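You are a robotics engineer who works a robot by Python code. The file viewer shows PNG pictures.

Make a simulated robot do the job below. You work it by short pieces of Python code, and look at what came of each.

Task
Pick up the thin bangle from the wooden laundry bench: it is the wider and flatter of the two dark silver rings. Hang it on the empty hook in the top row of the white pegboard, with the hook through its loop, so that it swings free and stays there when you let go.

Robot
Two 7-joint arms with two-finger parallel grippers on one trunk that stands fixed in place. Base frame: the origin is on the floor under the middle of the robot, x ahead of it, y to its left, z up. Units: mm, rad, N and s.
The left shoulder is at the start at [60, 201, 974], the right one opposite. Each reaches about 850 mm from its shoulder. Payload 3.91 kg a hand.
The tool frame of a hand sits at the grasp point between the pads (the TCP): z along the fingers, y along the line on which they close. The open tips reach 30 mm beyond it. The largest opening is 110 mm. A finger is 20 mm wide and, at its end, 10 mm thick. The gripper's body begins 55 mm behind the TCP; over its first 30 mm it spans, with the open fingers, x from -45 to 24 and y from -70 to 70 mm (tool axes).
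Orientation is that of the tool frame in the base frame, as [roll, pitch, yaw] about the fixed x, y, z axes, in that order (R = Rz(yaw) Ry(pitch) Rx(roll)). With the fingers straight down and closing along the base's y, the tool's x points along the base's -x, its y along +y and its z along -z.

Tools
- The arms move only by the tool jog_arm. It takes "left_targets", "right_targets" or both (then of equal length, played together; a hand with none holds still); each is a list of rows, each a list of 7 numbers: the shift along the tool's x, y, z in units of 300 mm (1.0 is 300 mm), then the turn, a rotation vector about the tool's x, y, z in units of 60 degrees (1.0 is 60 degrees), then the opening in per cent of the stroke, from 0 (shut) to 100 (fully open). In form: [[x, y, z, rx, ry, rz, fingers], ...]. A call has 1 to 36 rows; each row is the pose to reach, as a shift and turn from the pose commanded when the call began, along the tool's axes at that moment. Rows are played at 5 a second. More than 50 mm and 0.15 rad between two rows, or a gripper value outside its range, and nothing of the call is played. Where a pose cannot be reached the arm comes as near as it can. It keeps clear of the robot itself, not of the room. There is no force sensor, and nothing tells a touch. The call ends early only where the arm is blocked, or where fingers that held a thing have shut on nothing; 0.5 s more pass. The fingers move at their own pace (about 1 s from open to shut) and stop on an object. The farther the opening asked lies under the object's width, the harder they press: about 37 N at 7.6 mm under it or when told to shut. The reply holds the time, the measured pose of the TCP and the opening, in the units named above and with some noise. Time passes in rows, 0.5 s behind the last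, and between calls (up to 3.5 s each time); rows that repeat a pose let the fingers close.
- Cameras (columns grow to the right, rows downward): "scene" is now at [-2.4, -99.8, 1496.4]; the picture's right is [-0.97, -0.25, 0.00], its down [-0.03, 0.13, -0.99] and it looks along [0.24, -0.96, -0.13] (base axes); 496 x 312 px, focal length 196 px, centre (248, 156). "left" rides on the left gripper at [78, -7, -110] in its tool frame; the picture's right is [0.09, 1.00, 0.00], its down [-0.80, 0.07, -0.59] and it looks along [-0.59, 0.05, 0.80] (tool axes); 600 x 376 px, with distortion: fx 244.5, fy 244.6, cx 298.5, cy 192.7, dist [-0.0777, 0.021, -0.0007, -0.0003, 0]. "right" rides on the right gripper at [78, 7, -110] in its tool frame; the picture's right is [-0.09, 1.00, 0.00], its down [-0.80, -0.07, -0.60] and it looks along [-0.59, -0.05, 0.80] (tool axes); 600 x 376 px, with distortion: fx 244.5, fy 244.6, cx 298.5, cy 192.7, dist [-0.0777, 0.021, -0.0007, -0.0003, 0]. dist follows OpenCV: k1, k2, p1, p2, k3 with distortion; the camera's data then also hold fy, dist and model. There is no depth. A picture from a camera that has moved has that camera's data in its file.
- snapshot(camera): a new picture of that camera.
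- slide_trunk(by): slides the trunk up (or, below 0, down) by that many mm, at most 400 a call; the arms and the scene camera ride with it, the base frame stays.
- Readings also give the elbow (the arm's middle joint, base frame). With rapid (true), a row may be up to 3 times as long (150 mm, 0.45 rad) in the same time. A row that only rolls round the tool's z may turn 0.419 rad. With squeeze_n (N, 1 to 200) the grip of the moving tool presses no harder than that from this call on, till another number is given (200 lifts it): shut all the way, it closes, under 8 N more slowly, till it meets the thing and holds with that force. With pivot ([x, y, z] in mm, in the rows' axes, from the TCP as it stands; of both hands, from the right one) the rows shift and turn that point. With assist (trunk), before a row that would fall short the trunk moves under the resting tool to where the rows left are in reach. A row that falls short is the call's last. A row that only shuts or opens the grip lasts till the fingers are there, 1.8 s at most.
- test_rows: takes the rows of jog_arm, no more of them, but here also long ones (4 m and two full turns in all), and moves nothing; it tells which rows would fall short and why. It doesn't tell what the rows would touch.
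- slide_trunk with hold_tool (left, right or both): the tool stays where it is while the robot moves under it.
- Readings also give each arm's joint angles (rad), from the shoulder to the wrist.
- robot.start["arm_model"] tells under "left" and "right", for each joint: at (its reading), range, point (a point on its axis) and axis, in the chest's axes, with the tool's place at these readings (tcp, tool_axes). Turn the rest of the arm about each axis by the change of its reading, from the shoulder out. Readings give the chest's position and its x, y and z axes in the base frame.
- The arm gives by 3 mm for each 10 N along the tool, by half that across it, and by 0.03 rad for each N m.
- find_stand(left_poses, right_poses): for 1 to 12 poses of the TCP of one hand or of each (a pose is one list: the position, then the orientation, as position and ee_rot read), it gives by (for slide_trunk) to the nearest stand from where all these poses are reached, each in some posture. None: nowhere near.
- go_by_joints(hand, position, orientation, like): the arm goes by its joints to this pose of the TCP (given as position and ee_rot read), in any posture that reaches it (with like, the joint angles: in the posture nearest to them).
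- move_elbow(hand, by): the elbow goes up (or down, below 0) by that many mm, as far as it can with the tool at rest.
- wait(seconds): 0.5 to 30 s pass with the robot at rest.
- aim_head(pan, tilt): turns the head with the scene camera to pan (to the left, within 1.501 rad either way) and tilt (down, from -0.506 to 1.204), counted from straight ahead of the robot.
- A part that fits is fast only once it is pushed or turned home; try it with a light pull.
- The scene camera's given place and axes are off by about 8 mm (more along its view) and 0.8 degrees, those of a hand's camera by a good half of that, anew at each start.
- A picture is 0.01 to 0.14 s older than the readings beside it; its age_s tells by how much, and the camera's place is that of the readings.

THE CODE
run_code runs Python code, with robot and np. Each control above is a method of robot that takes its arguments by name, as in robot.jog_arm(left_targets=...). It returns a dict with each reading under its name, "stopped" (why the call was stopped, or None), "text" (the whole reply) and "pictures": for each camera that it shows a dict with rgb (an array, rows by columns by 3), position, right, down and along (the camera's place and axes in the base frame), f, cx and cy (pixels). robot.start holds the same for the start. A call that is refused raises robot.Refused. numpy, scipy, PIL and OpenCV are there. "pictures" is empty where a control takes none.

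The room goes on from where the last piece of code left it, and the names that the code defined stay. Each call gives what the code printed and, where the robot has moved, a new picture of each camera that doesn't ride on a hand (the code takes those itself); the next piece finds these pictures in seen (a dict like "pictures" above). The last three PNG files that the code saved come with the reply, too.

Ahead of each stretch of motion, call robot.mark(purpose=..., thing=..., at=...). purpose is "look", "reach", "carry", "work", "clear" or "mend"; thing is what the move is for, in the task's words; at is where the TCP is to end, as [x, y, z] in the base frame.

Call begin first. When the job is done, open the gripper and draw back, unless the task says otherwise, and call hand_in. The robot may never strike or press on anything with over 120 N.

Request:
begin()

```text
The code runs in /workdir/runs/start0.
t: 0.0
left_position: [419.9, 201.2, 1213.8]
left_ee_rot: [3.14, 0.002, 3.141]
left_width: 110.0
left_joint angles: [-0.511, 0.278, -0.162, 0.99, -0.311, 1.983, 0.243]
left_elbow: [140.7, 269.5, 1295.0]
right_position: [420.8, -200.8, 1213.8]
right_ee_rot: [3.141, -0.004, 3.14]
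right_width: 109.8
right_joint angles: [-0.478, 0.276, -0.11, 0.99, -0.325, 1.988, 0.253]
right_elbow: [142.2, -272.9, 1294.2]
trunk travel left (down, up): [-418.0, 172.0]
chest position: [1.9, -0.2, 973.2]
chest axes: [[1.0, 0.0, -0.0015], [0.0, 1.0, 0.0], [0.0015, 0.0, 1.0]]
head pan, tilt: [-1.323, 0.134]
at 0 s; pictures: scene
```

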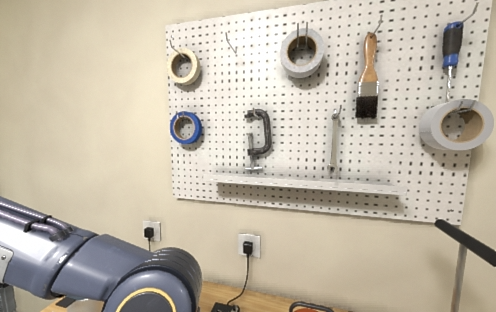

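```python
from PIL import Image
import cv2
print(robot.start.keys())
print(robot.start['arm_model'])
def save(p,name,s=2):
    im=Image.fromarray(np.asarray(p['rgb']).astype(np.uint8)); im=im.resize((im.width*s,im.height*s),Image.LANCZOS); im.save(name)
P={}
for c in ['scene','left','right']:
    r=robot.snapshot(camera=c); p=r['pictures'][c]; P[c+'0']=p
    print({k:v for k,v in p.items() if k!='rgb'})
    save(p,c+'0.png',3 if c=='scene' else 2)
```

```text
dict_keys(['stopped', 'text', 't', 'left_position', 'left_ee_rot', 'left_width', 'left_joint angles', 'left_elbow', 'right_position', 'right_ee_rot', 'right_width', 'right_joint angles', 'right_elbow', 'trunk travel left (down, up)', 'chest position', 'chest axes', 'head pan, tilt', 'pictures', 'arm_model'])
{'left': {'at': [-0.51208, 0.27838, -0.16249, 0.98908, -0.31015, 1.98339, 0.2426], 'range': [[-2.25147, 2.25147], [-1.46608, 2.05949], [-2.56563, 2.56563], [0.03491, 2.6529], [-2.86234, 2.86234], [-2.00713, 2.00713], [-3.00197, 3.00197]], 'point': [[58.7, 146.2, -150.9], [58.5, 201.4, 0.3], [82.6, 222.1, 96.6], [139.0, 270.2, 321.3], [227.7, 248.2, 361.6], [416.1, 201.5, 447.1], [416.3, 201.5, 377.1]], 'axis': [[-0.0014, 0.3429, 0.9394], [0.4904, 0.8189, -0.2982], [-0.238, -0.2033, -0.9498], [0.3483, 0.895, -0.2789], [-0.8883, 0.2201, -0.403], [0.2403, 0.9707, 0.0005], [-0.0024, 0.0, 1.0]], 'slides': [False, False, False, False, False, False, False], 'tcp': [416.6, 201.5, 242.1], 'tool_axes': [[-1.0, 0.0, -0.0024], [0.0, 1.0, 0.0], [0.0024, 0.0, -1.0]]}, 'right': {'at': [-0.47805, 0.27646, -0.11083, 0.98908, -0.32393, 1.98741, 0.2536], 'range': [[-2.25147, 2.25147], [-1.46608, 2.05949], [-2.56563, 2.56563], [0.03491, 2.6529], [-2.86234, 2.86234], [-2.00713, 2.00713], [-3.00197, 3.00197]], 'point': [[58.7, -146.2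, -150.9], [58.5, -201.4, 0.3], [82.9, -222.9, 96.4], [140.0, -273.0, 320.5], [228.2, -250.1, 361.0], [415.9, -201.4, 447.3], [416.0, -201.3, 377.3]], 'axis': [[0.0014, 0.3429, -0.9394], [-0.4606, 0.834, 0.3037], [0.241, -0.2118, 0.9471], [-0.3633, 0.8852, 0.2904], [0.8843, 0.2296, 0.4065], [-0.2511, 0.968, -0.0004], [0.002, 0.0002, -1.0]], 'slides': [False, False, False, False, False, False, False], 'tcp': [416.3, -201.3, 242.3], 'tool_axes': [[-1.0, -0.0002, -0.002], [-0.0002, 1.0, 0.0001], [0.002, 0.0002, -1.0]]}}
{'position': array([  -2.4,  -99.8, 1496.4]), 'right': array([-0.9695, -0.2451,  0.0015]), 'down': array([-0.0344,  0.1301, -0.9909]), 'along': array([ 0.2427, -0.9607, -0.1346]), 'f': 195.5, 'cx': 248.0, 'cy': 156.0, 'age_s': 0.034}
{'position': array([ 342.2,  194.5, 1324.8]), 'right': array([-8.840e-02,  9.961e-01, -8.000e-04]), 'down': array([0.8015, 0.0717, 0.5937]), 'along': array([ 0.5914,  0.0518, -0.8047]), 'f': 244.5, 'cx': 298.5, 'cy': 192.7, 'fy': 244.6, 'dist': array([-0.0777,  0.021 , -0.0007, -0.0003,  0.    ]), 'model': 'radial', 'age_s': 0.033}
{'position': array([ 343.2, -194.5, 1323.4]), 'right': array([ 8.91e-02,  9.96e-01, -1.00e-04]), 'down': array([ 0.8024, -0.0718,  0.5925]), 'along': array([ 0.5901, -0.0529, -0.8056]), 'f': 244.5, 'cx': 298.5, 'cy': 192.7, 'fy': 244.6, 'dist': array([-0.0777,  0.021 , -0.0007, -0.0003,  0.    ]), 'model': 'radial', 'age_s': 0.041}
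at 0 s; pictures: scene0.png, left0.png, right0.png
```

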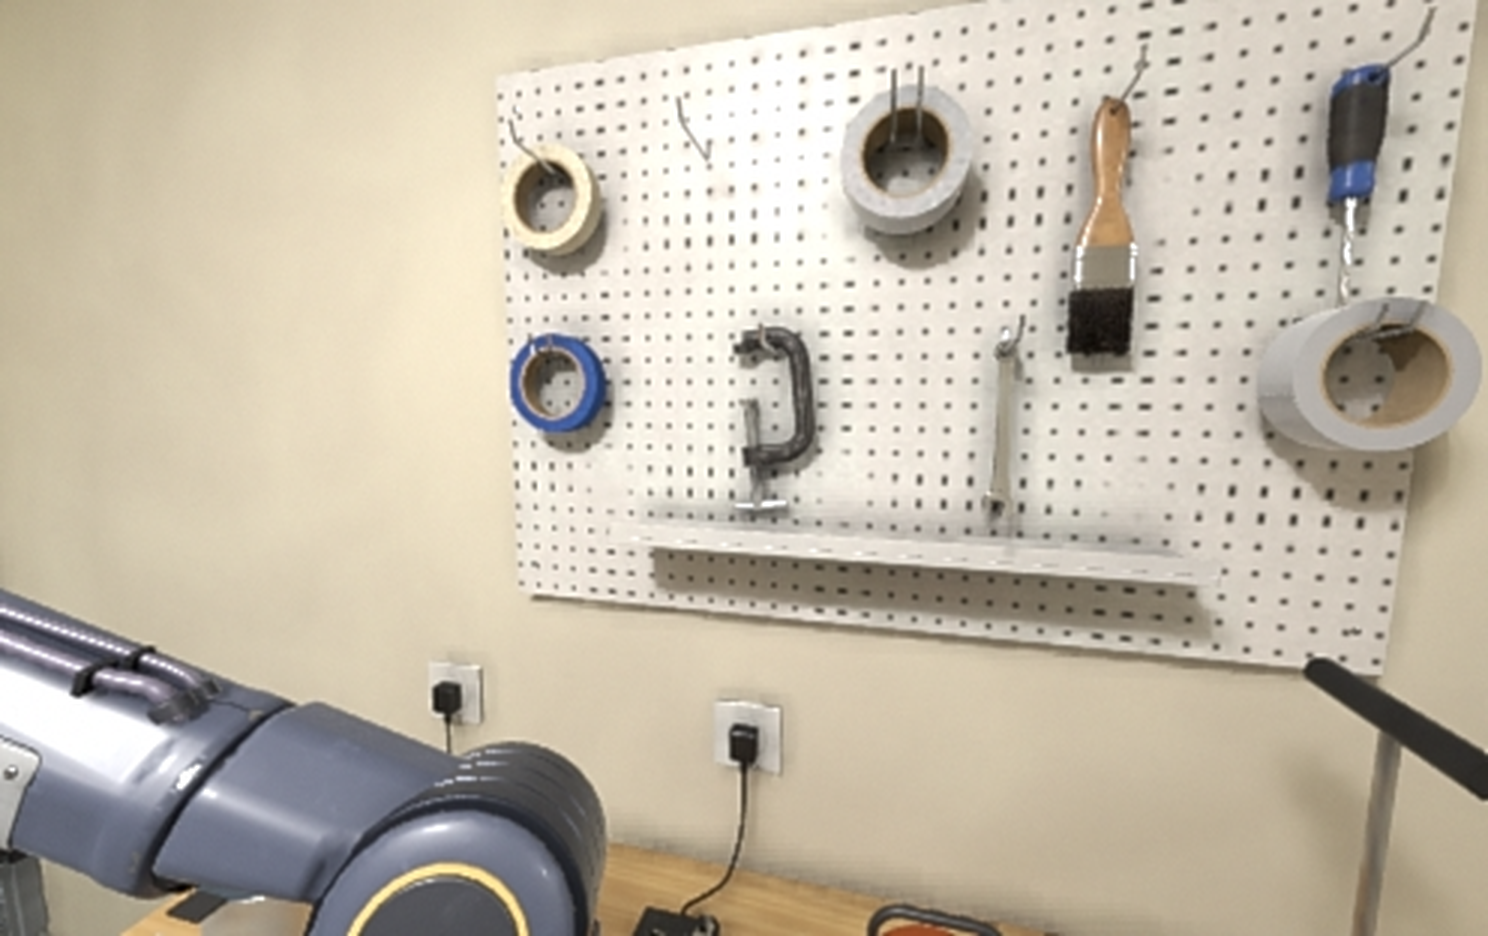

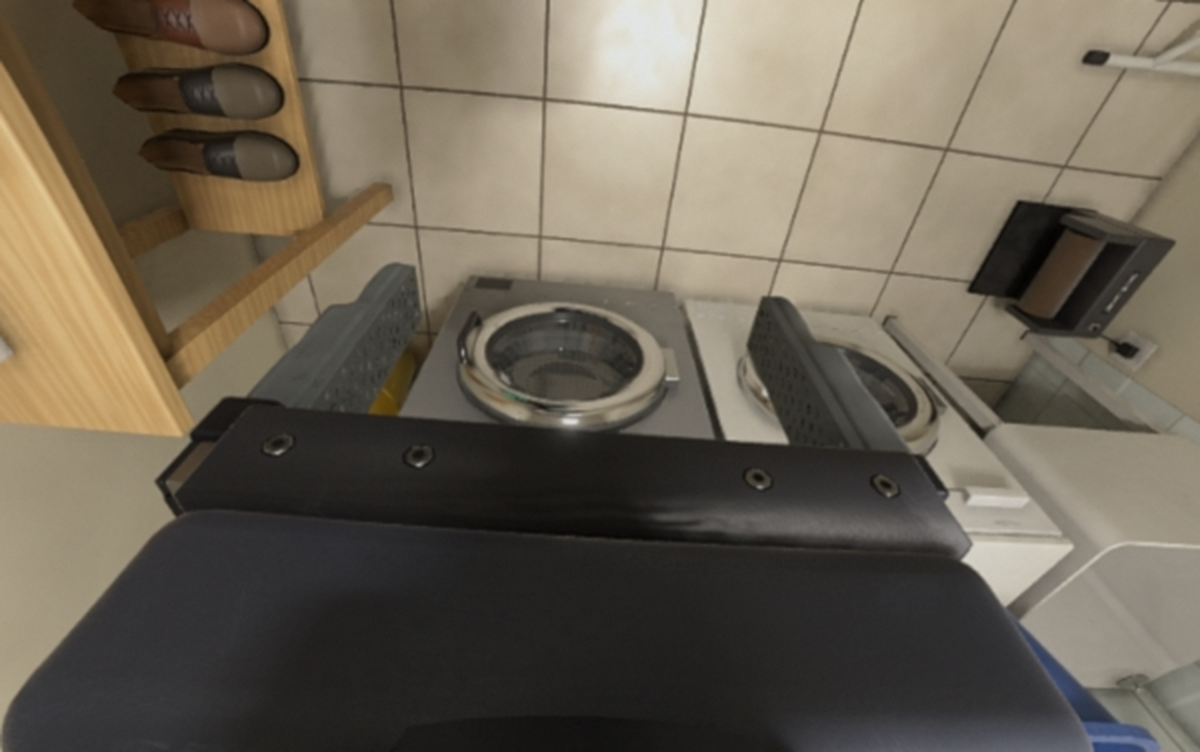

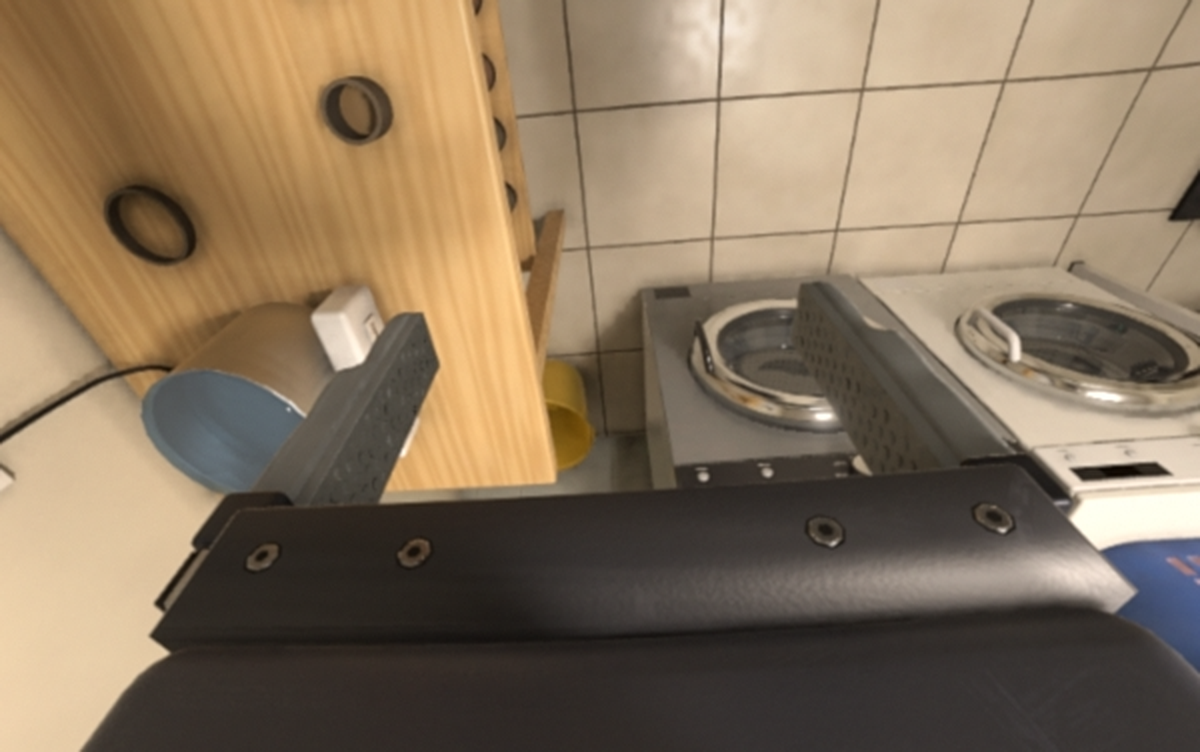

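```python
from scipy.spatial.transform import Rotation as Rot
np.set_printoptions(precision=3,suppress=True,linewidth=150)
def ray(p,u,v):
    if 'dist' in p:
        K=np.array([[p['f'],0,p['cx']],[0,p['fy'],p['cy']],[0,0,1]])
        x,y=cv2.undistortPointsIter(np.array([[[u,v]]],float),K,np.array(p['dist']),None,None,(3,100,1e-9))[0,0]
    else:
        x,y=(u-p['cx'])/p['f'],(v-p['cy'])/p['f']
    d=p['along']+x*p['right']+y*p['down']; return np.array(p['position'],float),d/np.linalg.norm(d)
def hit(p,u,v,ax,val):
    o,d=ray(p,u,v); return o+d*(val-o[ax])/d[ax]
def proj(p,X):
    X=np.atleast_2d(X)-p['position']; z=X@p['along']; x=X@p['right']/z; y=X@p['down']/z
    if 'dist' in p:
        k1,k2,p1,p2,k3=p['dist']; r2=x*x+y*y; s=1+k1*r2+k2*r2*r2+k3*r2**3
        x,y=x*s+2*p1*x*y+p2*(r2+2*x*x), y*s+p1*(r2+2*y*y)+2*p2*x*y
        return np.c_[p['f']*x+p['cx'],p['fy']*y+p['cy']]
    return np.c_[p['f']*x+p['cx'],p['f']*y+p['cy']]
def tri(rs):
    A=np.zeros((3,3));b=np.zeros(3)
    for o,d in rs:
        M=np.eye(3)-np.outer(d,d);A+=M;b+=M@o
    X=np.linalg.solve(A,b); return X,[np.linalg.norm(np.cross(X-o,d)) for o,d in rs]
def crop(p,box,name,s=8,pts=None):
    im=Image.fromarray(np.asarray(p['rgb']).astype(np.uint8)).crop(box); im=im.resize((im.width*s,im.height*s),Image.BICUBIC)
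    a=np.array(im)
    if pts is not None:
        for u,v in pts: cv2.circle(a,(int(round((u+.5-box[0])*s)),int(round((v+.5-box[1])*s))),1,(255,0,0),-1)
    Image.fromarray(a).save(name)
for z in [800,850,900,950]:
    print(z,hit(P['right0'],75,112,2,z),hit(P['right0'],178,55,2,z))
print('corner',tri([ray(P['right0'],278,241),ray(P['left0'],94,218)]))
crop(P['right0'],(40,20,220,150),'a.png',6)
crop(P['scene0'],(160,10,280,100),'b.png',10)
```

```text
800 [ 458.659 -708.214  800.   ] [ 377.351 -431.226  800.   ]
850 [ 447.63  -659.139  850.   ] [ 374.089 -408.612  850.   ]
900 [ 436.6   -610.064  900.   ] [ 370.826 -385.998  900.   ]
950 [ 425.57 -560.99  950.  ] [ 367.564 -363.384  950.   ]
corner (array([ 794.303, -287.066,  894.092]), [np.float64(7.904470716916214), np.float64(7.904470716916142)])
at 0 s; pictures: a.png, b.png
```

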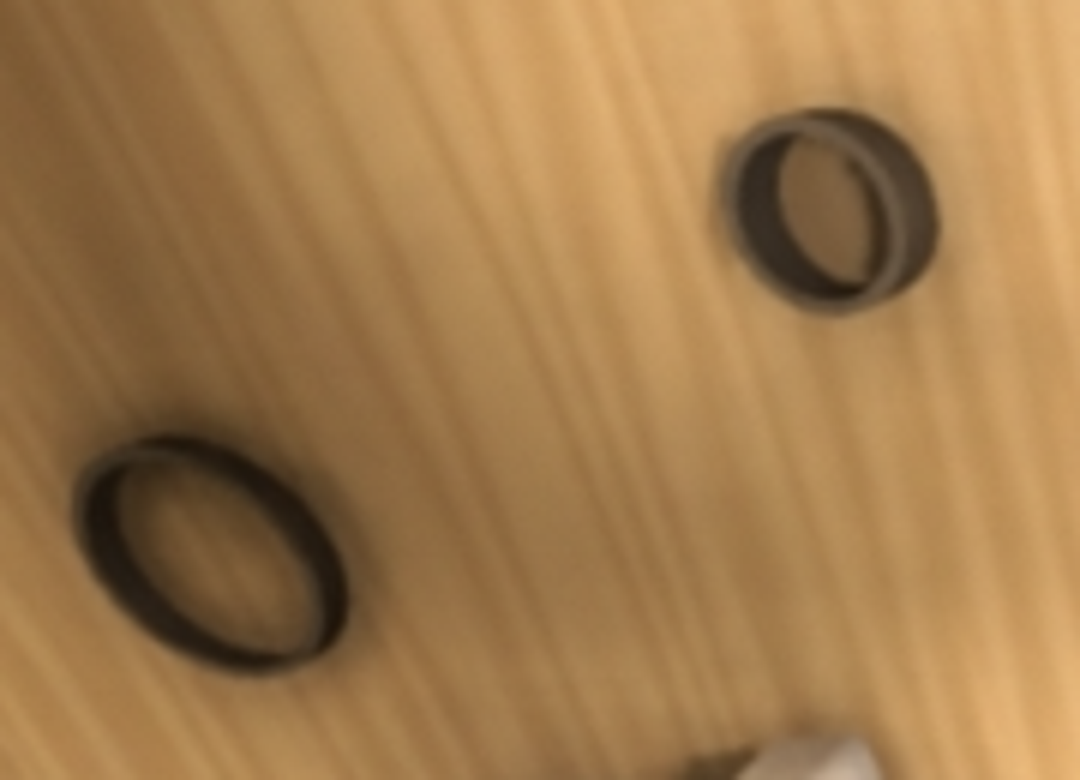

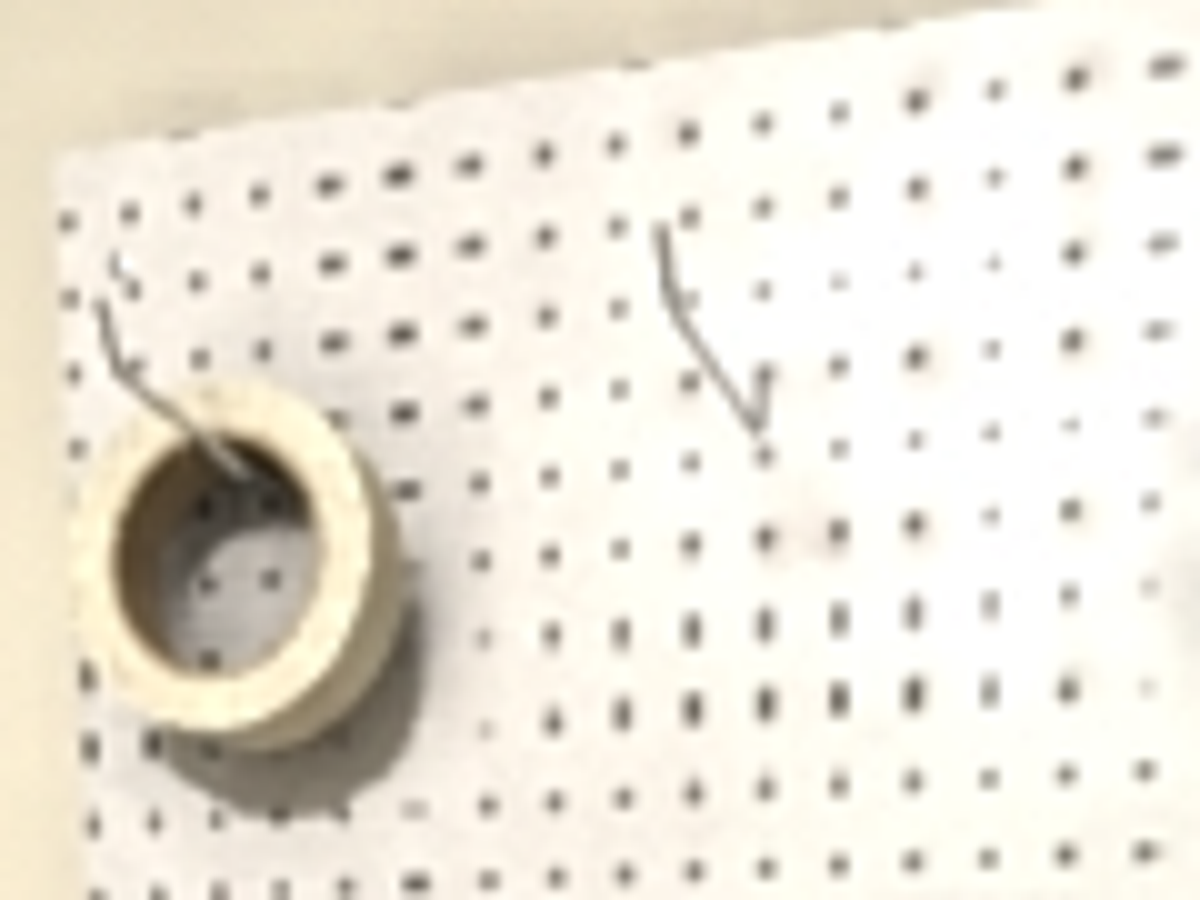

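```python
# several still frames of the pegboard to average out the grain
def snap(c,n=1):
    ps=[robot.snapshot(camera=c)['pictures'][c] for _ in range(n)]
    p=dict(ps[-1]); p['rgb']=np.mean([np.asarray(q['rgb'],float) for q in ps],0)
    for k in ['position','right','down','along']: p[k]=np.mean([q[k] for q in ps],0)
    return p
P['scene0']=snap('scene',4); P['right0']=snap('right',4);P['left0']=snap('left',2)
robot.mark(purpose='look',thing='thin bangle on the laundry bench',at=[420.8,-200.8,1213.8])
r=robot.aim_head(pan=-1.0,tilt=0.6)
print(r['text'])
P['scene1']=snap('scene',3); save(P['scene1'],'a.png',3)
print({k:v for k,v in P['scene1'].items() if k!='rgb'})
```

```text
t: 1.3
left_position: [420.1, 201.4, 1213.6]
left_ee_rot: [3.14, 0.001, 3.141]
left_width: 110.0
left_joint angles: [-0.511, 0.279, -0.162, 0.988, -0.311, 1.984, 0.243]
left_elbow: [140.7, 269.5, 1295.0]
right_position: [420.9, -200.8, 1213.4]
right_ee_rot: [3.141, -0.004, 3.14]
right_width: 109.8
right_joint angles: [-0.478, 0.278, -0.112, 0.99, -0.323, 1.988, 0.253]
right_elbow: [142.2, -272.9, 1294.2]
trunk travel left (down, up): [-418.0, 172.0]
chest position: [1.9, -0.2, 973.2]
chest axes: [[1.0, 0.0, -0.0015], [0.0, 1.0, 0.0], [0.0015, 0.0, 1.0]]
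head pan, tilt: [-1.0, 0.6]
{'position': array([  24.7,  -81.7, 1448.9]), 'right': array([-0.842, -0.54 ,  0.001]), 'down': array([-0.307,  0.476, -0.824]), 'along': array([ 0.444, -0.694, -0.566]), 'f': 195.5, 'cx': 248.0, 'cy': 156.0, 'age_s': 0.039}
at 1 s; pictures: scene, a.png
```

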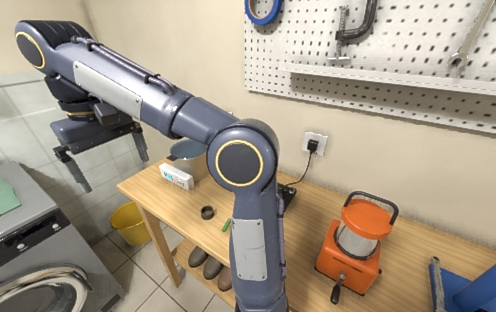

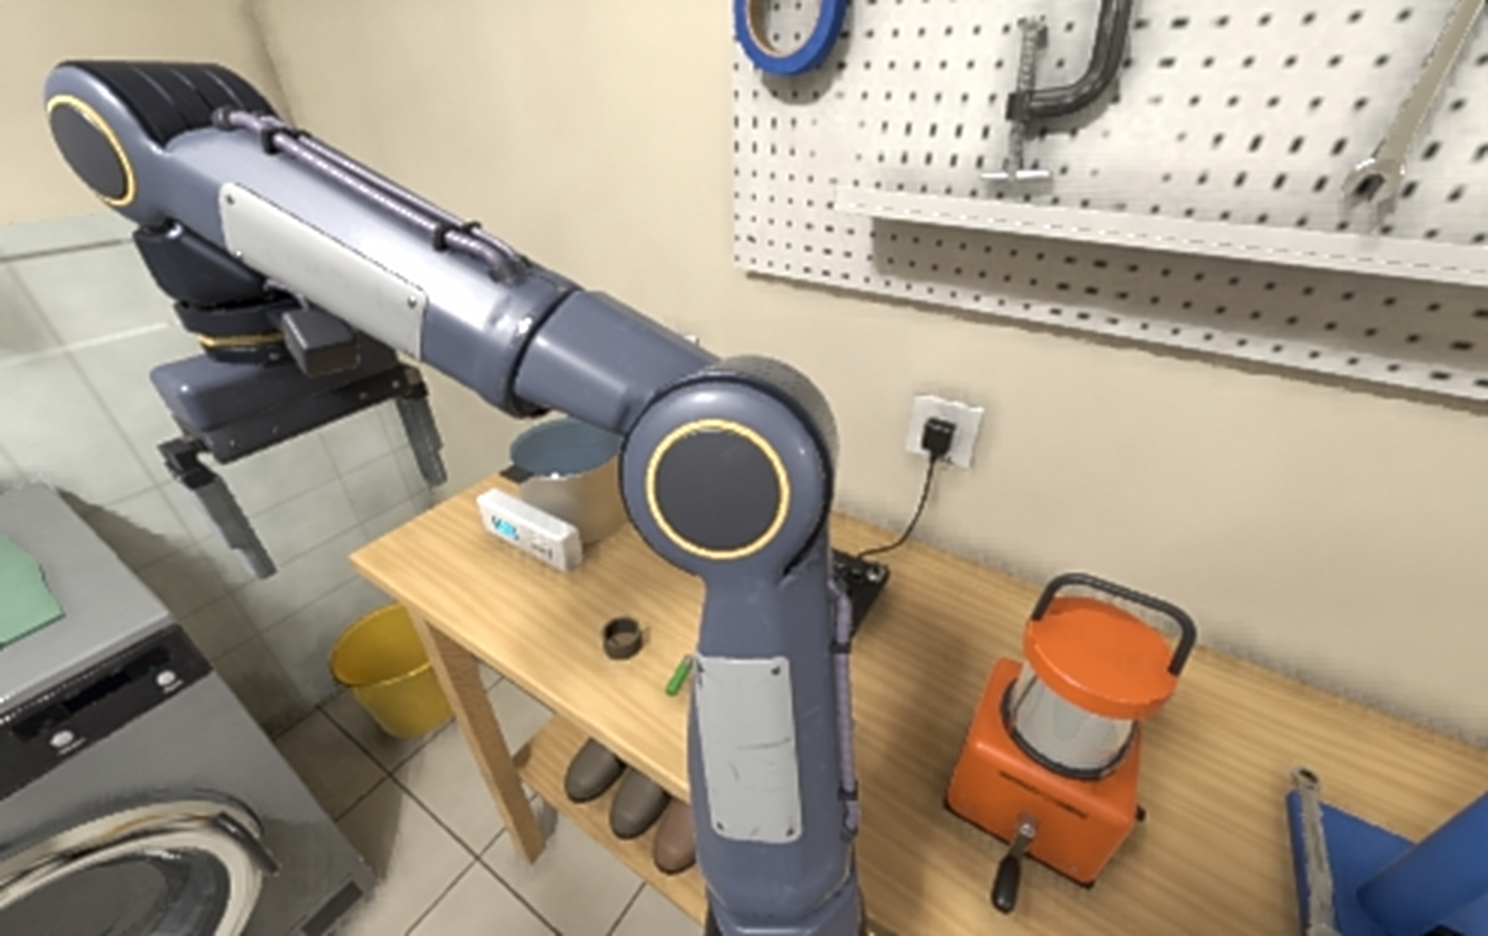

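```python
s1=P['scene1'];s0=P['scene0'];r0=P['right0']
def U(x,y,s,ox=0,oy=0): return ((x+.5)/s-.5+ox,(y+.5)/s-.5+oy)
print('corner',tri([ray(r0,*U(556,482,2)),ray(P['left0'],*U(189,435,2)),ray(s1,*U(351,554,3))]))
print('corner',tri([ray(r0,*U(556,482,2)),ray(s1,*U(351,554,3))]))
print('small ring',tri([ray(r0,*U(832,211,6,40,20)),ray(s1,*U(622,638,3))]))
print('plug',tri([ray(s0,*U(743,742,3)),ray(s1,*U(937,436,3))]))
print('board corner',tri([ray(s0,*U(518,595,3)),ray(s1,*U(735,268,3))]))
# holes in crop b
hs={(0,0):(68,221),(1,0):(129,213),(2,0):(194,204),(3,0):(260,195),(7,0):(544,154),(8,0):(616,144),(9,0):(688,133),(10,0):(763,123),(12,0):(917,100),(14,0):(1075,78),
(0,3):(78,448),(7,3):(548,397),(9,3):(690,383),(12,3):(916,357),(14,3):(1073,341),(7,5):(550,555),(9,5):(691,544),(12,5):(914,524),(14,5):(1071,510),(0,8):(93,825),(7,8):(555,802),(9,8):(694,792),(12,8):(912,781),(14,8):(1067,774),(7,9):(557,877),(10,9):(765,871),(14,9):(1066,857)}
for Y in [-700,-720,-740]:
    X=np.array([hit(s0,*U(x,y,10,160,10),1,Y) for x,y in hs.values()]); G=np.array(list(hs.keys()))
    A=np.c_[G,np.ones(len(G))]; c=np.linalg.lstsq(A,X,rcond=None)[0]; print(Y,c,np.abs(A@c-X).max())
    print('corners',[hit(s0,*U(x,y,3),1,Y) for x,y in [(496,75),(518,595),(1382,675),(1477,0),(990,0)]])
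print('bench front edge', [hit(r0,*U(x,y,2),2,900) for x,y in [(556,482),(472,0)]],[hit(s1,*U(x,y,3),2,900) for x,y in [(351,554),(688,785)]])
print('bench back edge', [hit(r0,*U(x,y,2),2,900) for x,y in [(0,225),(110,362)]],[hit(s1,*U(x,y,3),2,900) for x,y in [(835,510),(1487,750)]])
```

```text
corner (array([ 794.862, -288.94 ,  895.123]), [np.float64(6.177815252961915), np.float64(11.196232680467773), np.float64(5.776103448192242)])
corner (array([ 793.574, -288.774,  903.323]), [np.float64(2.01924161082338), np.float64(2.019241610823602)])
small ring (array([ 368.827, -370.188,  929.777]), [np.float64(1.7137972600665172), np.float64(1.7137972600664224)])
plug (array([ 169.528, -775.572, 1048.051]), [np.float64(1.077082014352018), np.float64(1.0770820143518298)])
board corner (array([ 469.062, -748.352, 1226.451]), [np.float64(1.1584419247422653), np.float64(1.158441924742237)])
-700 [[ -23.731    0.       0.099]
 [   0.049   -0.     -23.825]
 [ 424.693 -700.    1812.443]] 2.2692361273564075
corners [array([ 428.284, -700.   , 1833.637]), array([ 434.951, -700.   , 1247.076]), array([-420.261, -700.   , 1251.987]), array([-413.939, -700.   , 1785.261]), array([ -71.713, -700.   , 1834.991])]
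-720 [[ -24.522    0.       0.103]
 [   0.05    -0.     -24.619]
 [ 438.925 -720.    1822.975]] 2.3448521262685063
corners [array([ 442.635, -720.   , 1844.874]), array([ 449.524, -720.   , 1238.768]), array([-434.185, -720.   , 1243.843]), array([-427.653, -720.   , 1794.886]), array([ -74.023, -720.   , 1846.274])]
-740 [[ -25.312    0.       0.106]
 [   0.052    0.     -25.413]
 [ 453.156 -740.    1833.506]] 2.420468125181287
corners [array([ 456.987, -740.   , 1856.111]), array([ 464.098, -740.   , 1230.46 ]), array([-448.109, -740.   , 1235.698]), array([-441.366, -740.   , 1804.512]), array([ -76.332, -740.   , 1857.556])]
bench front edge [array([ 798.579, -287.876,  900.   ]), array([ 311.676, -279.889,  900.   ])] [array([ 796.64, -291.59,  900.  ]), array([ 220.863, -290.985,  900.   ])]
bench back edge [array([ 422.584, -752.353,  900.   ]), array([ 573.481, -754.48 ,  900.   ])] [array([ 283.389, -736.353,  900.   ]), array([-414.23 , -739.122,  900.   ])]
at 1 s; pictures: none, as the robot has not moved
```

```python
b=hit(s0,*U(765,373,10,160,10),1,-742);print('hole',b)
for nm,(x,y) in dict(root=(759,430),bend=(670,298),tip=(661,226)).items():
    print(nm,hit(s0,*U(x,y,10,160,10),0,b[0]))
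for nm,(x,y) in dict(mask=(550,200),duct=(905,160),blue=(555,385),clamp=(780,340),clampb=(760,505),shelfl=(612,530),shelfr=(1215,575)).items():
    print(nm,hit(s0,*U(x,y,3),1,-730),hit(s0,*U(x,y,3),1,-680))
for z in [905,915]:
  print(z)
  for x,y in [(72,512),(165,436),(349,592),(255,676),(270,472),(140,628),(117,505),(320,610)]:
    print(hit(r0,*U(x,y,6,40,20),2,z))
print('pot rim',tri([ray(r0,*U(289,408,2)),ray(s1,*U(555,475,3))]))
print('pot base',[hit(r0,*U(x,y,2),2,905) for x,y in [(245,310),(275,302),(310,307)]])
print('box',[hit(r0,*U(x,y,2),2,905) for x,y in [(335,288),(368,287),(415,430)]])
print('black thing',[hit(s1,*U(x,y,3),2,915) for x,y in [(890,572),(835,550),(855,632)]])
print('green',[hit(s1,*U(x,y,3),2,910) for x,y in [(672,690),(690,660)]])
print('lantern',[hit(s1,*U(x,y,3),2,910) for x,y in [(950,808),(1090,885),(1143,815)]],tri([ray(s0,*U(900,912,3)),ray(s1,*U(1075,578,3))]))
```

```text
hole [ 200.136 -742.    1760.342]
root [ 200.136 -735.231 1740.62 ]
bend [ 200.136 -654.056 1746.547]
tip [ 200.136 -647.571 1762.417]
mask [ 387.46  -730.    1710.776] [ 356.528 -680.    1693.768]
duct [  -4.505 -730.    1719.403] [  -4.338 -680.    1701.71 ]
blue [ 390.946 -730.    1501.185] [ 359.738 -680.    1500.806]
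clamp [ 118.381 -730.    1548.775] [ 108.798 -680.    1544.62 ]
clampb [ 139.409 -730.    1368.002] [ 128.158 -680.    1378.189]
shelfl [ 322.017 -730.    1328.174] [ 296.277 -680.    1341.521]
shelfr [-302.845 -730.    1322.68 ] [-279.008 -680.    1336.463]
905
[ 418.948 -640.491  905.   ]
[ 402.025 -597.882  905.   ]
[ 451.102 -568.917  905.   ]
[ 473.018 -615.361  905.   ]
[ 414.985 -572.676  905.   ]
[ 454.267 -643.15   905.   ]
[ 418.556 -625.272  905.   ]
[ 455.339 -581.387  905.   ]
915
[ 417.137 -629.832  915.   ]
[ 400.619 -588.241  915.   ]
[ 448.523 -559.968  915.   ]
[ 469.916 -605.302  915.   ]
[ 413.269 -563.637  915.   ]
[ 451.613 -632.427  915.   ]
[ 416.755 -614.977  915.   ]
[ 452.659 -572.141  915.   ]
pot rim (array([ 574.045, -478.427, 1007.382]), [np.float64(1.3096344407033649), np.float64(1.309634440703286)])
pot base [array([ 526.365, -560.165,  905.   ]), array([ 521.238, -525.006,  905.   ]), array([ 530.075, -492.024,  905.   ])]
box [array([ 513.322, -458.9  ,  905.   ]), array([ 515.645, -426.59 ,  905.   ]), array([ 693.8  , -436.866,  905.   ])]
black thing [array([ 161.858, -640.727,  915.   ]), array([ 239.091, -640.312,  915.   ]), array([ 159.964, -527.041,  915.   ])]
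green [array([ 291.231, -356.775,  910.   ]), array([ 298.154, -397.098,  910.   ])]
lantern [array([  10.782, -395.973,  910.   ]), array([-100.916, -397.591,  910.   ]), array([-132.908, -481.294,  910.   ])] (array([ -17.131, -499.17 , 1117.688]), [np.float64(2.4901887246280188), np.float64(2.4901887246281182)])
at 1 s; pictures: none, as the robot has not moved
```

```python
from scipy.spatial.transform import Slerp
def RR(e): return Rot.from_euler('xyz',e).as_matrix()
def EE(R): return Rot.from_matrix(R).as_euler('xyz')
Rdown=np.diag([-1.,1,-1])
def Rhang(pitch,yaw=-90):
    # fingers along heading yaw, raised by pitch over the horizontal; camera below
    return Rot.from_euler('z',yaw,degrees=True).as_matrix()@Rot.from_euler('y',-(90+pitch),degrees=True).as_matrix()@Rdown
cmd={'p':np.array([420.8,-200.8,1213.7]),'R':RR([3.141,-0.004,3.14])}
def rows(poses,p0=None,R0=None):
    p0=cmd['p'] if p0 is None else p0; R0=cmd['R'] if R0 is None else R0
    return [[float(v) for v in np.r_[R0.T@(p-p0)/300,Rot.from_matrix(R0.T@R).as_rotvec()/(np.pi/3),g]] for p,R,g in poses]
def ease(n):
    t=np.arange(1,n+1)/n; return .5-.5*np.cos(np.pi*t)
def bez(pts,s):
    pts=[np.array(p,float) for p in pts]
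    while len(pts)>1: pts=[a+(b-a)*s for a,b in zip(pts,pts[1:])]
    return pts[0]
def path(pts,R1,g0,g1,n):
    sl=Slerp([0,1],Rot.from_matrix([cmd['R'],R1]))
    return [(bez([cmd['p']]+pts,s),sl(s).as_matrix(),g0+(g1-g0)*s) for s in ease(n)]
def steps(poses):
    ps=[(cmd['p'],cmd['R'],0)]+poses
    return max(np.linalg.norm(a[0]-b[0]) for a,b in zip(ps,ps[1:])),max(Rot.from_matrix(a[1].T@b[1]).magnitude() for a,b in zip(ps,ps[1:]))
def go(poses,**k):
    r=robot.jog_arm(right_targets=rows(poses),**k)
    if r['stopped'] is None: cmd['p'],cmd['R']=poses[-1][0].copy(),poses[-1][1].copy()
    else: cmd['p'],cmd['R']=np.array(r['right_position']),RR(r['right_ee_rot'])
    print('\n'.join(l for l in r['text'].split('\n') if not l.startswith('left'))); print('cmd',cmd['p'],EE(cmd['R']),r['stopped']); return r
print(Rhang(15))
for pit in [0,10,15,20,30]:
    R=Rhang(pit)
    ps=[list(np.array(c)-22*R[:,2])+list(EE(R)) for c in [(200,-600,1752),(200,-690,1752),(200,-700,1720)]]
    print(pit,robot.find_stand(right_poses=ps)['text'][:300])
ps=path([(430,-560,1180),(437,-605,1030)],Rdown,100,100,18); print(steps(ps))
print(robot.test_rows(right_targets=rows(ps+[(np.array([437,-605,z]),Rdown,100) for z in (990,960,935)]))['text'])
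```

```text
[[ 0.     1.     0.   ]
 [-0.259  0.    -0.966]
 [-0.966  0.     0.259]]
solution.py:74: UserWarning: Gimbal lock detected. Setting third angle to zero since it is not possible to uniquely determine all angles.
0 by: None
10 by: None
15 by: None
20 by: None
30 by: None
(np.float64(43.713592578841485), 0.0003773758395303962)
every row is in reach
at 1 s; pictures: scene
```

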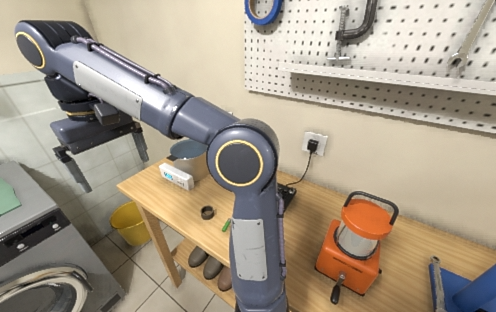

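```python
from scipy.optimize import least_squares
M=robot.start['arm_model']['right']
Mat=np.array(M['at']);Mp=np.array(M['point']);Ma=np.array(M['axis']);Ma/=np.linalg.norm(Ma,axis=1)[:,None];Mr=np.array(M['range'])
def fk(q,dz=0,all=False):
    R=np.eye(3);t=np.zeros(3);pts=[]
    for i in range(7):
        pts.append(R@Mp[i]+t)
        Ri=cv2.Rodrigues(Ma[i]*(q[i]-Mat[i]))[0]
        t=t+R@(Mp[i]-Ri@Mp[i]);R=R@Ri
    C=np.array([[1,0,-.0015],[0,1,0],[.0015,0,1]]).T;c=np.array([1.9,-.2,973.2+dz])
    p=C@(R@np.array(M['tcp'])+t)+c;Rt=C@R@np.array(M['tool_axes']).T
    return (p,Rt,np.array(pts)@C.T+c) if all else (p,Rt)
for q4 in [0.035,0.1,0.2,0.3,0.4,0.5,0.7,1.0]:
    q=Mat.copy();q[3]=q4;pts=fk(q,all=True)[2];print(q4,np.linalg.norm(pts[5]-pts[1]))
def ik(p,R,q0,dz,w=1.0):
    def f(q):
        a,B=fk(q,dz);return np.r_[a-p,200*Rot.from_matrix(R.T@B).as_rotvec(),w*(q-q0)]
    s=least_squares(f,np.clip(q0,Mr[:,0]+.02,Mr[:,1]-.02),bounds=(Mr[:,0]+.01,Mr[:,1]-.01));return s.x,np.linalg.norm(s.fun[:6])
sh=np.array([60.4,-201.6,973.4+172])
for yaw in [-90,-75]:
  for pit in [20,30,35,40,45,50,60]:
    R=Rhang(pit,yaw)
    out=[]
    for c in [(200,-630,1752),(200,-690,1745),(200,-690,1720)]:
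        p=np.array(c)-22*R[:,2]
        out.append((round(np.linalg.norm(p-205*R[:,2]-sh)),robot.find_stand(right_poses=[list(p)+list(EE(R))])['text']))
    print(yaw,pit,out)
```

```text
0.035 649.9506022178771
0.1 649.2399769170139
0.2 646.8104279631202
0.3 642.7668513478268
0.4 637.1194044927311
0.5 629.8822759359808
0.7 610.715674292131
1.0 570.625225553604
-90 20 [(588, 'by: None'), (606, 'by: None'), (585, 'by: None')]
-90 30 [(562, 'by: None'), (584, 'by: None'), (563, 'by: None')]
-90 35 [(552, 'by: 100.0'), (576, 'by: None'), (555, 'by: 100.0')]
-90 40 [(545, 'by: 100.0'), (569, 'by: None'), (550, 'by: 100.0')]
-90 45 [(539, 'by: 100.0'), (566, 'by: None'), (546, 'by: 100.0')]
-90 50 [(535, 'by: 100.0'), (564, 'by: None'), (545, 'by: 100.0')]
-90 60 [(535, 'by: 100.0'), (568, 'by: None'), (550, 'by: 100.0')]
-75 20 [(580, 'by: None'), (599, 'by: None'), (578, 'by: None')]
-75 30 [(555, 'by: None'), (577, 'by: None'), (556, 'by: 100.0')]
-75 35 [(545, 'by: 100.0'), (569, 'by: None'), (549, 'by: 100.0')]
-75 40 [(538, 'by: 100.0'), (563, 'by: None'), (544, 'by: 100.0')]
-75 45 [(532, 'by: 100.0'), (560, 'by: None'), (541, 'by: 100.0')]
-75 50 [(529, 'by: 100.0'), (559, 'by: 100.0'), (540, 'by: 100.0')]
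-75 60 [(531, 'by: 100.0'), (564, 'by: 100.0'), (546, 'by: 100.0')]
at 1 s; pictures: scene
```

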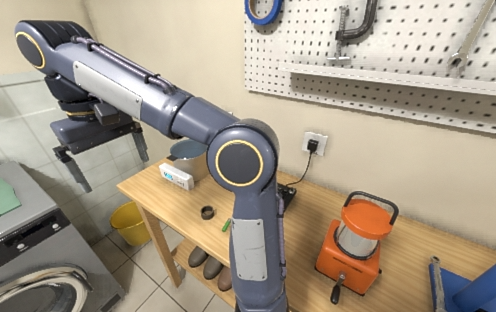

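```python
def seg(pts,Ra,Rb,n,g=0):
    sl=Slerp([0,1],Rot.from_matrix([Ra,Rb]))
    return [(bez(pts,s),sl(s).as_matrix(),g) for s in np.arange(1,n+1)/n]
for pit in [10,15,20,25]:
    R=Rhang(pit); D=np.array([0,0,170.])
    ps=seg([cmd['p'],(430,-560,1180),(437,-605,1030)],Rdown,Rdown,6)+[(np.array([437,-605,935.]),Rdown,0)]
    pre=np.array([200,-590,1752.])-22*R[:,2]-D
    ps+=seg([(437,-605,935),(437,-500,1150),(330,-500,1500),pre],Rdown,R,20)
    ps+=[(np.array(c)-22*R[:,2]-D,R,0) for c in [(200,-640,1755.),(200,-690,1748.),(200,-695,1720.)]]
    print(pit,robot.test_rows(right_targets=rows(ps))['text'])
    if pit==20:
        q=Mat.copy()
        for p,Rr,g in ps:
            q,e=ik(p,Rr,q,0);pts=fk(q,170,True)[2];print(p.round(),q,round(e,1),pts[3].round())
```

```text
10 every row is in reach
15 every row is in reach
20 every row is in reach
[ 424. -312. 1199.] [-0.265  0.228 -0.205  0.976 -0.327  1.947 -0.056] 0.0 [ 134. -296. 1460.]
[ 427. -405. 1178.] [-0.044  0.261 -0.279  0.894 -0.286  1.903 -0.329] 0.0 [ 148. -310. 1452.]
[ 429. -481. 1151.] [ 0.168  0.344 -0.314  0.785 -0.218  1.864 -0.537] 0.0 [ 173. -329. 1436.]
[ 432. -540. 1117.] [ 0.341  0.439 -0.321  0.69  -0.153  1.823 -0.673] 0.0 [ 196. -352. 1414.]
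[ 435. -581. 1077.] [ 0.46   0.518 -0.317  0.652 -0.108  1.758 -0.751] 0.0 [ 210. -372. 1394.]
[ 437. -605. 1030.] [ 0.525  0.566 -0.313  0.7   -0.083  1.65  -0.787] 0.0 [ 217. -385. 1380.]
[ 437. -605.  935.] [ 0.548  0.588 -0.312  0.962 -0.075  1.364 -0.782] 0.0 [ 220. -390. 1374.]
[ 436. -590.  968.] [ 0.468  0.463 -0.328  1.09  -0.12   1.267 -0.684] 0.0 [ 195. -369. 1404.]
[ 434. -577. 1003.] [ 0.384  0.348 -0.341  1.188 -0.188  1.195 -0.572] 0.0 [ 167. -351. 1427.]
[ 430. -565. 1039.] [ 0.301  0.242 -0.344  1.26  -0.282  1.146 -0.446] 0.0 [ 138. -337. 1443.]
[ 425. -554. 1077.] [ 0.225  0.146 -0.329  1.31  -0.398  1.122 -0.309] 0.0 [ 108. -327. 1454.]
[ 418. -545. 1115.] [ 0.163  0.06  -0.294  1.34  -0.528  1.12  -0.169] 0.0 [  80. -320. 1459.]
[ 410. -538. 1154.] [ 0.116 -0.012 -0.243  1.354 -0.66   1.139 -0.039] 0.0 [  56. -317. 1461.]
[ 401. -532. 1193.] [ 0.084 -0.07  -0.181  1.352 -0.787  1.169  0.076] 0.0 [  37. -315. 1461.]
[ 391. -527. 1232.] [ 0.063 -0.115 -0.115  1.337 -0.908  1.206  0.172] 0.0 [  22. -314. 1460.]
[ 380. -524. 1270.] [ 0.05  -0.147 -0.05   1.313 -1.022  1.244  0.25 ] 0.0 [  11. -314. 1458.]
[ 367. -522. 1307.] [ 0.042 -0.17   0.012  1.28  -1.132  1.279  0.313] 0.0 [   3. -314. 1457.]
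[ 354. -521. 1344.] [ 0.04  -0.184  0.069  1.242 -1.239  1.306  0.362] 0.0 [  -1. -313. 1456.]
[ 340. -522. 1379.] [ 0.042 -0.193  0.12   1.201 -1.344  1.325  0.402] 0.0 [  -4. -313. 1456.]
[ 324. -524. 1413.] [ 0.047 -0.197  0.165  1.159 -1.447  1.332  0.437] 0.0 [  -6. -312. 1456.]
[ 309. -527. 1444.] [ 0.057 -0.199  0.201  1.117 -1.547  1.326  0.47 ] 0.0 [  -6. -312. 1456.]
[ 292. -531. 1473.] [ 0.069 -0.2    0.227  1.078 -1.643  1.309  0.505] 0.0 [  -7. -311. 1456.]
[ 275. -536. 1500.] [ 0.084 -0.201  0.241  1.043 -1.733  1.279  0.548] 0.0 [  -7. -310. 1457.]
[ 257. -543. 1524.] [ 0.103 -0.204  0.243  1.013 -1.818  1.24   0.602] 0.0 [  -8. -309. 1457.]
[ 238. -551. 1544.] [ 0.124 -0.208  0.231  0.99  -1.898  1.193  0.671] 0.0 [  -9. -307. 1457.]
[ 219. -559. 1561.] [ 0.148 -0.213  0.204  0.973 -1.975  1.142  0.76 ] 0.0 [ -10. -305. 1457.]
[ 200. -569. 1574.] [ 0.174 -0.219  0.162  0.963 -2.051  1.093  0.871] 0.0 [ -12. -303. 1458.]
[ 200. -619. 1577.] [ 0.208 -0.152  0.004  0.822 -1.926  0.927  0.863] 0.0 [  10. -306. 1461.]
[ 200. -669. 1570.] [ 0.292 -0.072 -0.171  0.701 -1.728  0.755  0.866] 0.0 [  37. -311. 1463.]
[ 200. -674. 1542.] [ 0.319 -0.134 -0.183  0.874 -1.832  0.746  1.038] 0.0 [  18. -303. 1463.]
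25 every row is in reach
at 1 s; pictures: scene
```

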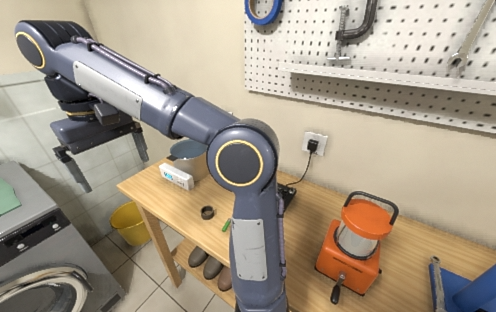

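```python
robot.mark(purpose='reach',thing='thin bangle',at=[435,-600,940])
ps=path([(432,-580,1180),(435,-600,1015)],Rdown,100,95,18); print(steps(ps))
r=go(ps)
P['r1']=snap('right',3); save(P['r1'],'a.png',2)
print({k:v for k,v in P['r1'].items() if k!='rgb'})
P['scene2']=snap('scene',3); save(P['scene2'],'b.png',3)
```

```text
(np.float64(44.951514152929434), 0.0003773758395303962)
t: 6.1
right_position: [434.0, -600.3, 1017.7]
right_ee_rot: [-3.139, 0.003, -3.139]
right_width: 106.2
right_joint angles: [0.506, 0.536, -0.33, 0.796, -0.084, 1.585, -0.785]
right_elbow: [211.6, -380.2, 1216.4]
right joints allow a turn about the tool's z of: [4.014, -2.269]
trunk travel left (down, up): [-418.0, 172.0]
chest position: [2.4, -0.4, 973.5]
chest axes: [[1.0, 0.0, -0.0017], [0.0, 1.0, 0.0009], [0.0017, -0.0009, 1.0]]
head pan, tilt: [-1.0, 0.6]
cmd [ 435. -600. 1015.] [-3.142  0.    -3.142] None
{'position': array([ 356. , -594.3, 1126.6]), 'right': array([0.086, 0.996, 0.001]), 'down': array([ 0.8  , -0.07 ,  0.596]), 'along': array([ 0.594, -0.051, -0.803]), 'f': 244.5, 'cx': 298.5, 'cy': 192.7, 'fy': 244.6, 'dist': array([-0.078,  0.021, -0.001, -0.   ,  0.   ]), 'model': 'radial', 'age_s': 0.028}
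at 6 s; pictures: scene, a.png, b.png
```

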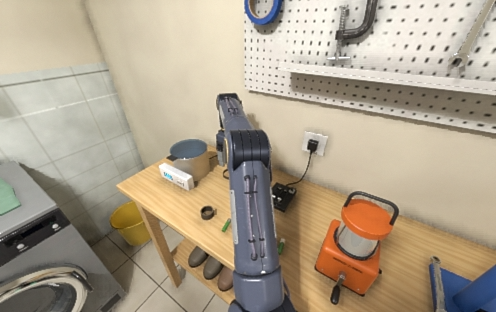

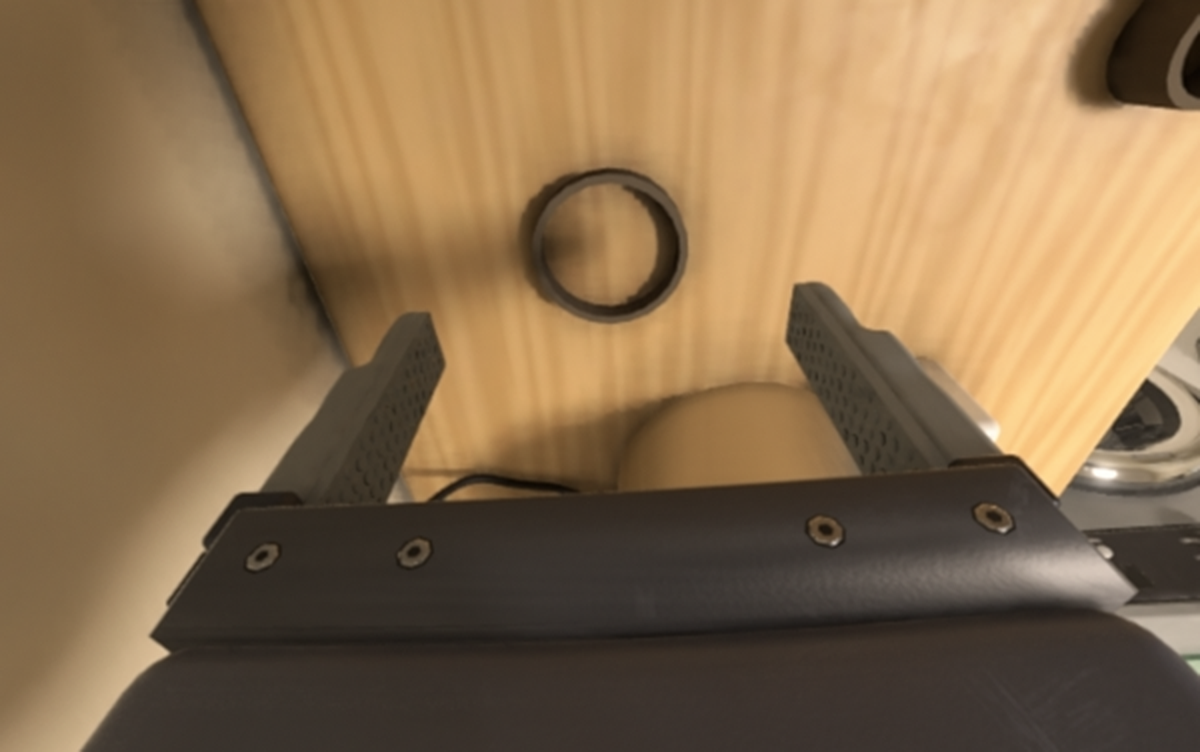

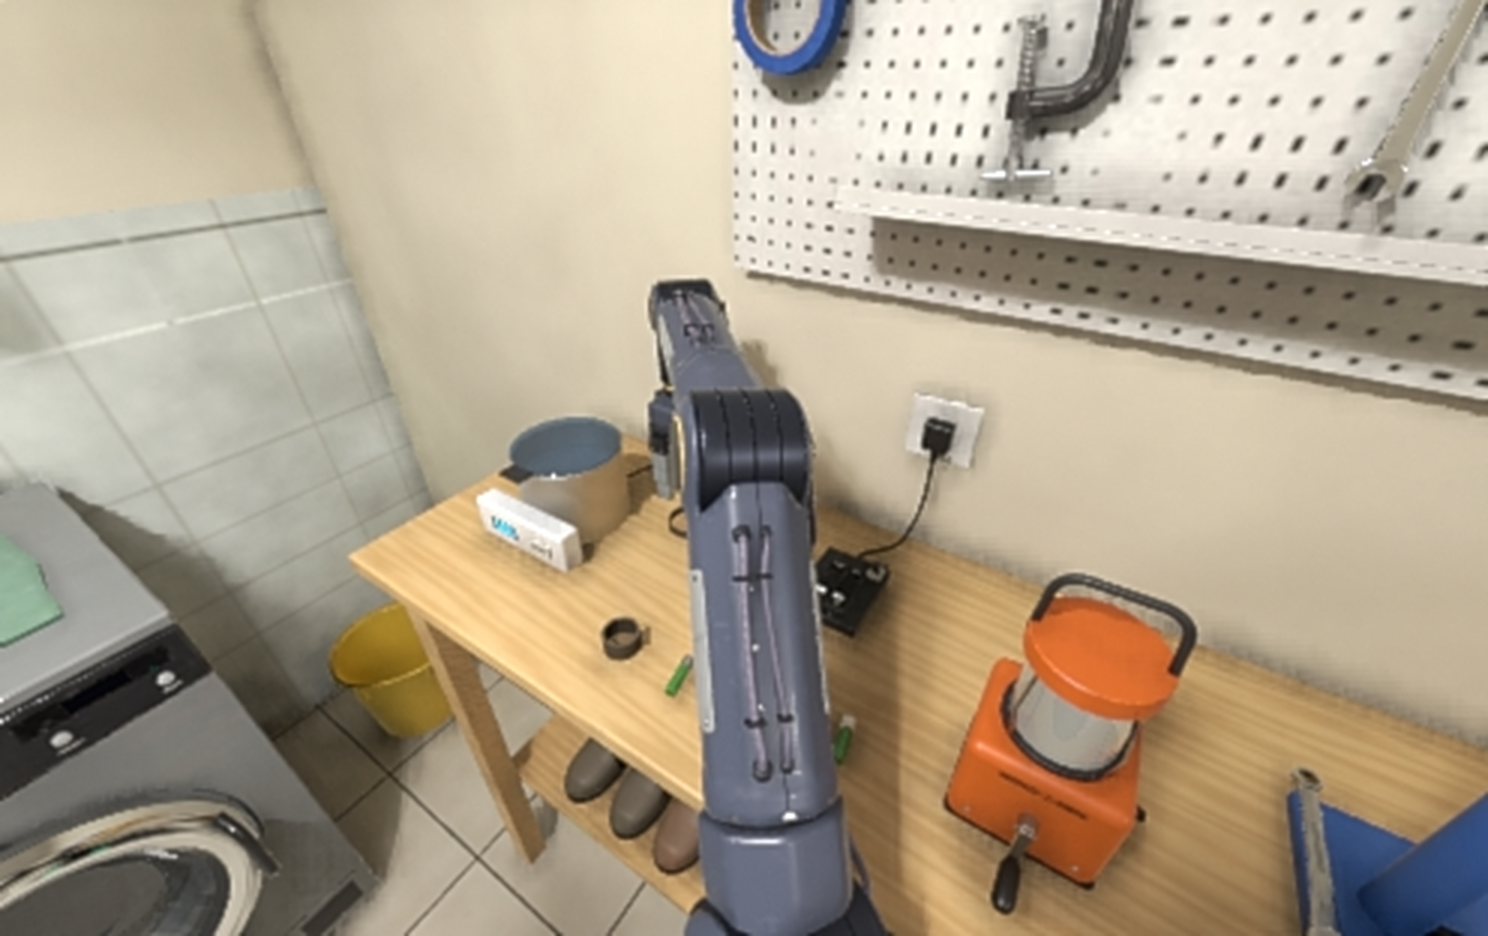

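```python
r1=P['r1']
def gam(p,g=0.6):
    q=dict(p);q['rgb']=255*(np.asarray(p['rgb'])/255)**g;return q
crop(gam(r1),(255,75,355,170),'a.png',10)
crop(gam(r0),(45,82,105,142),'b.png',16)
```

```text
at 6 s; pictures: a.png, b.png
```

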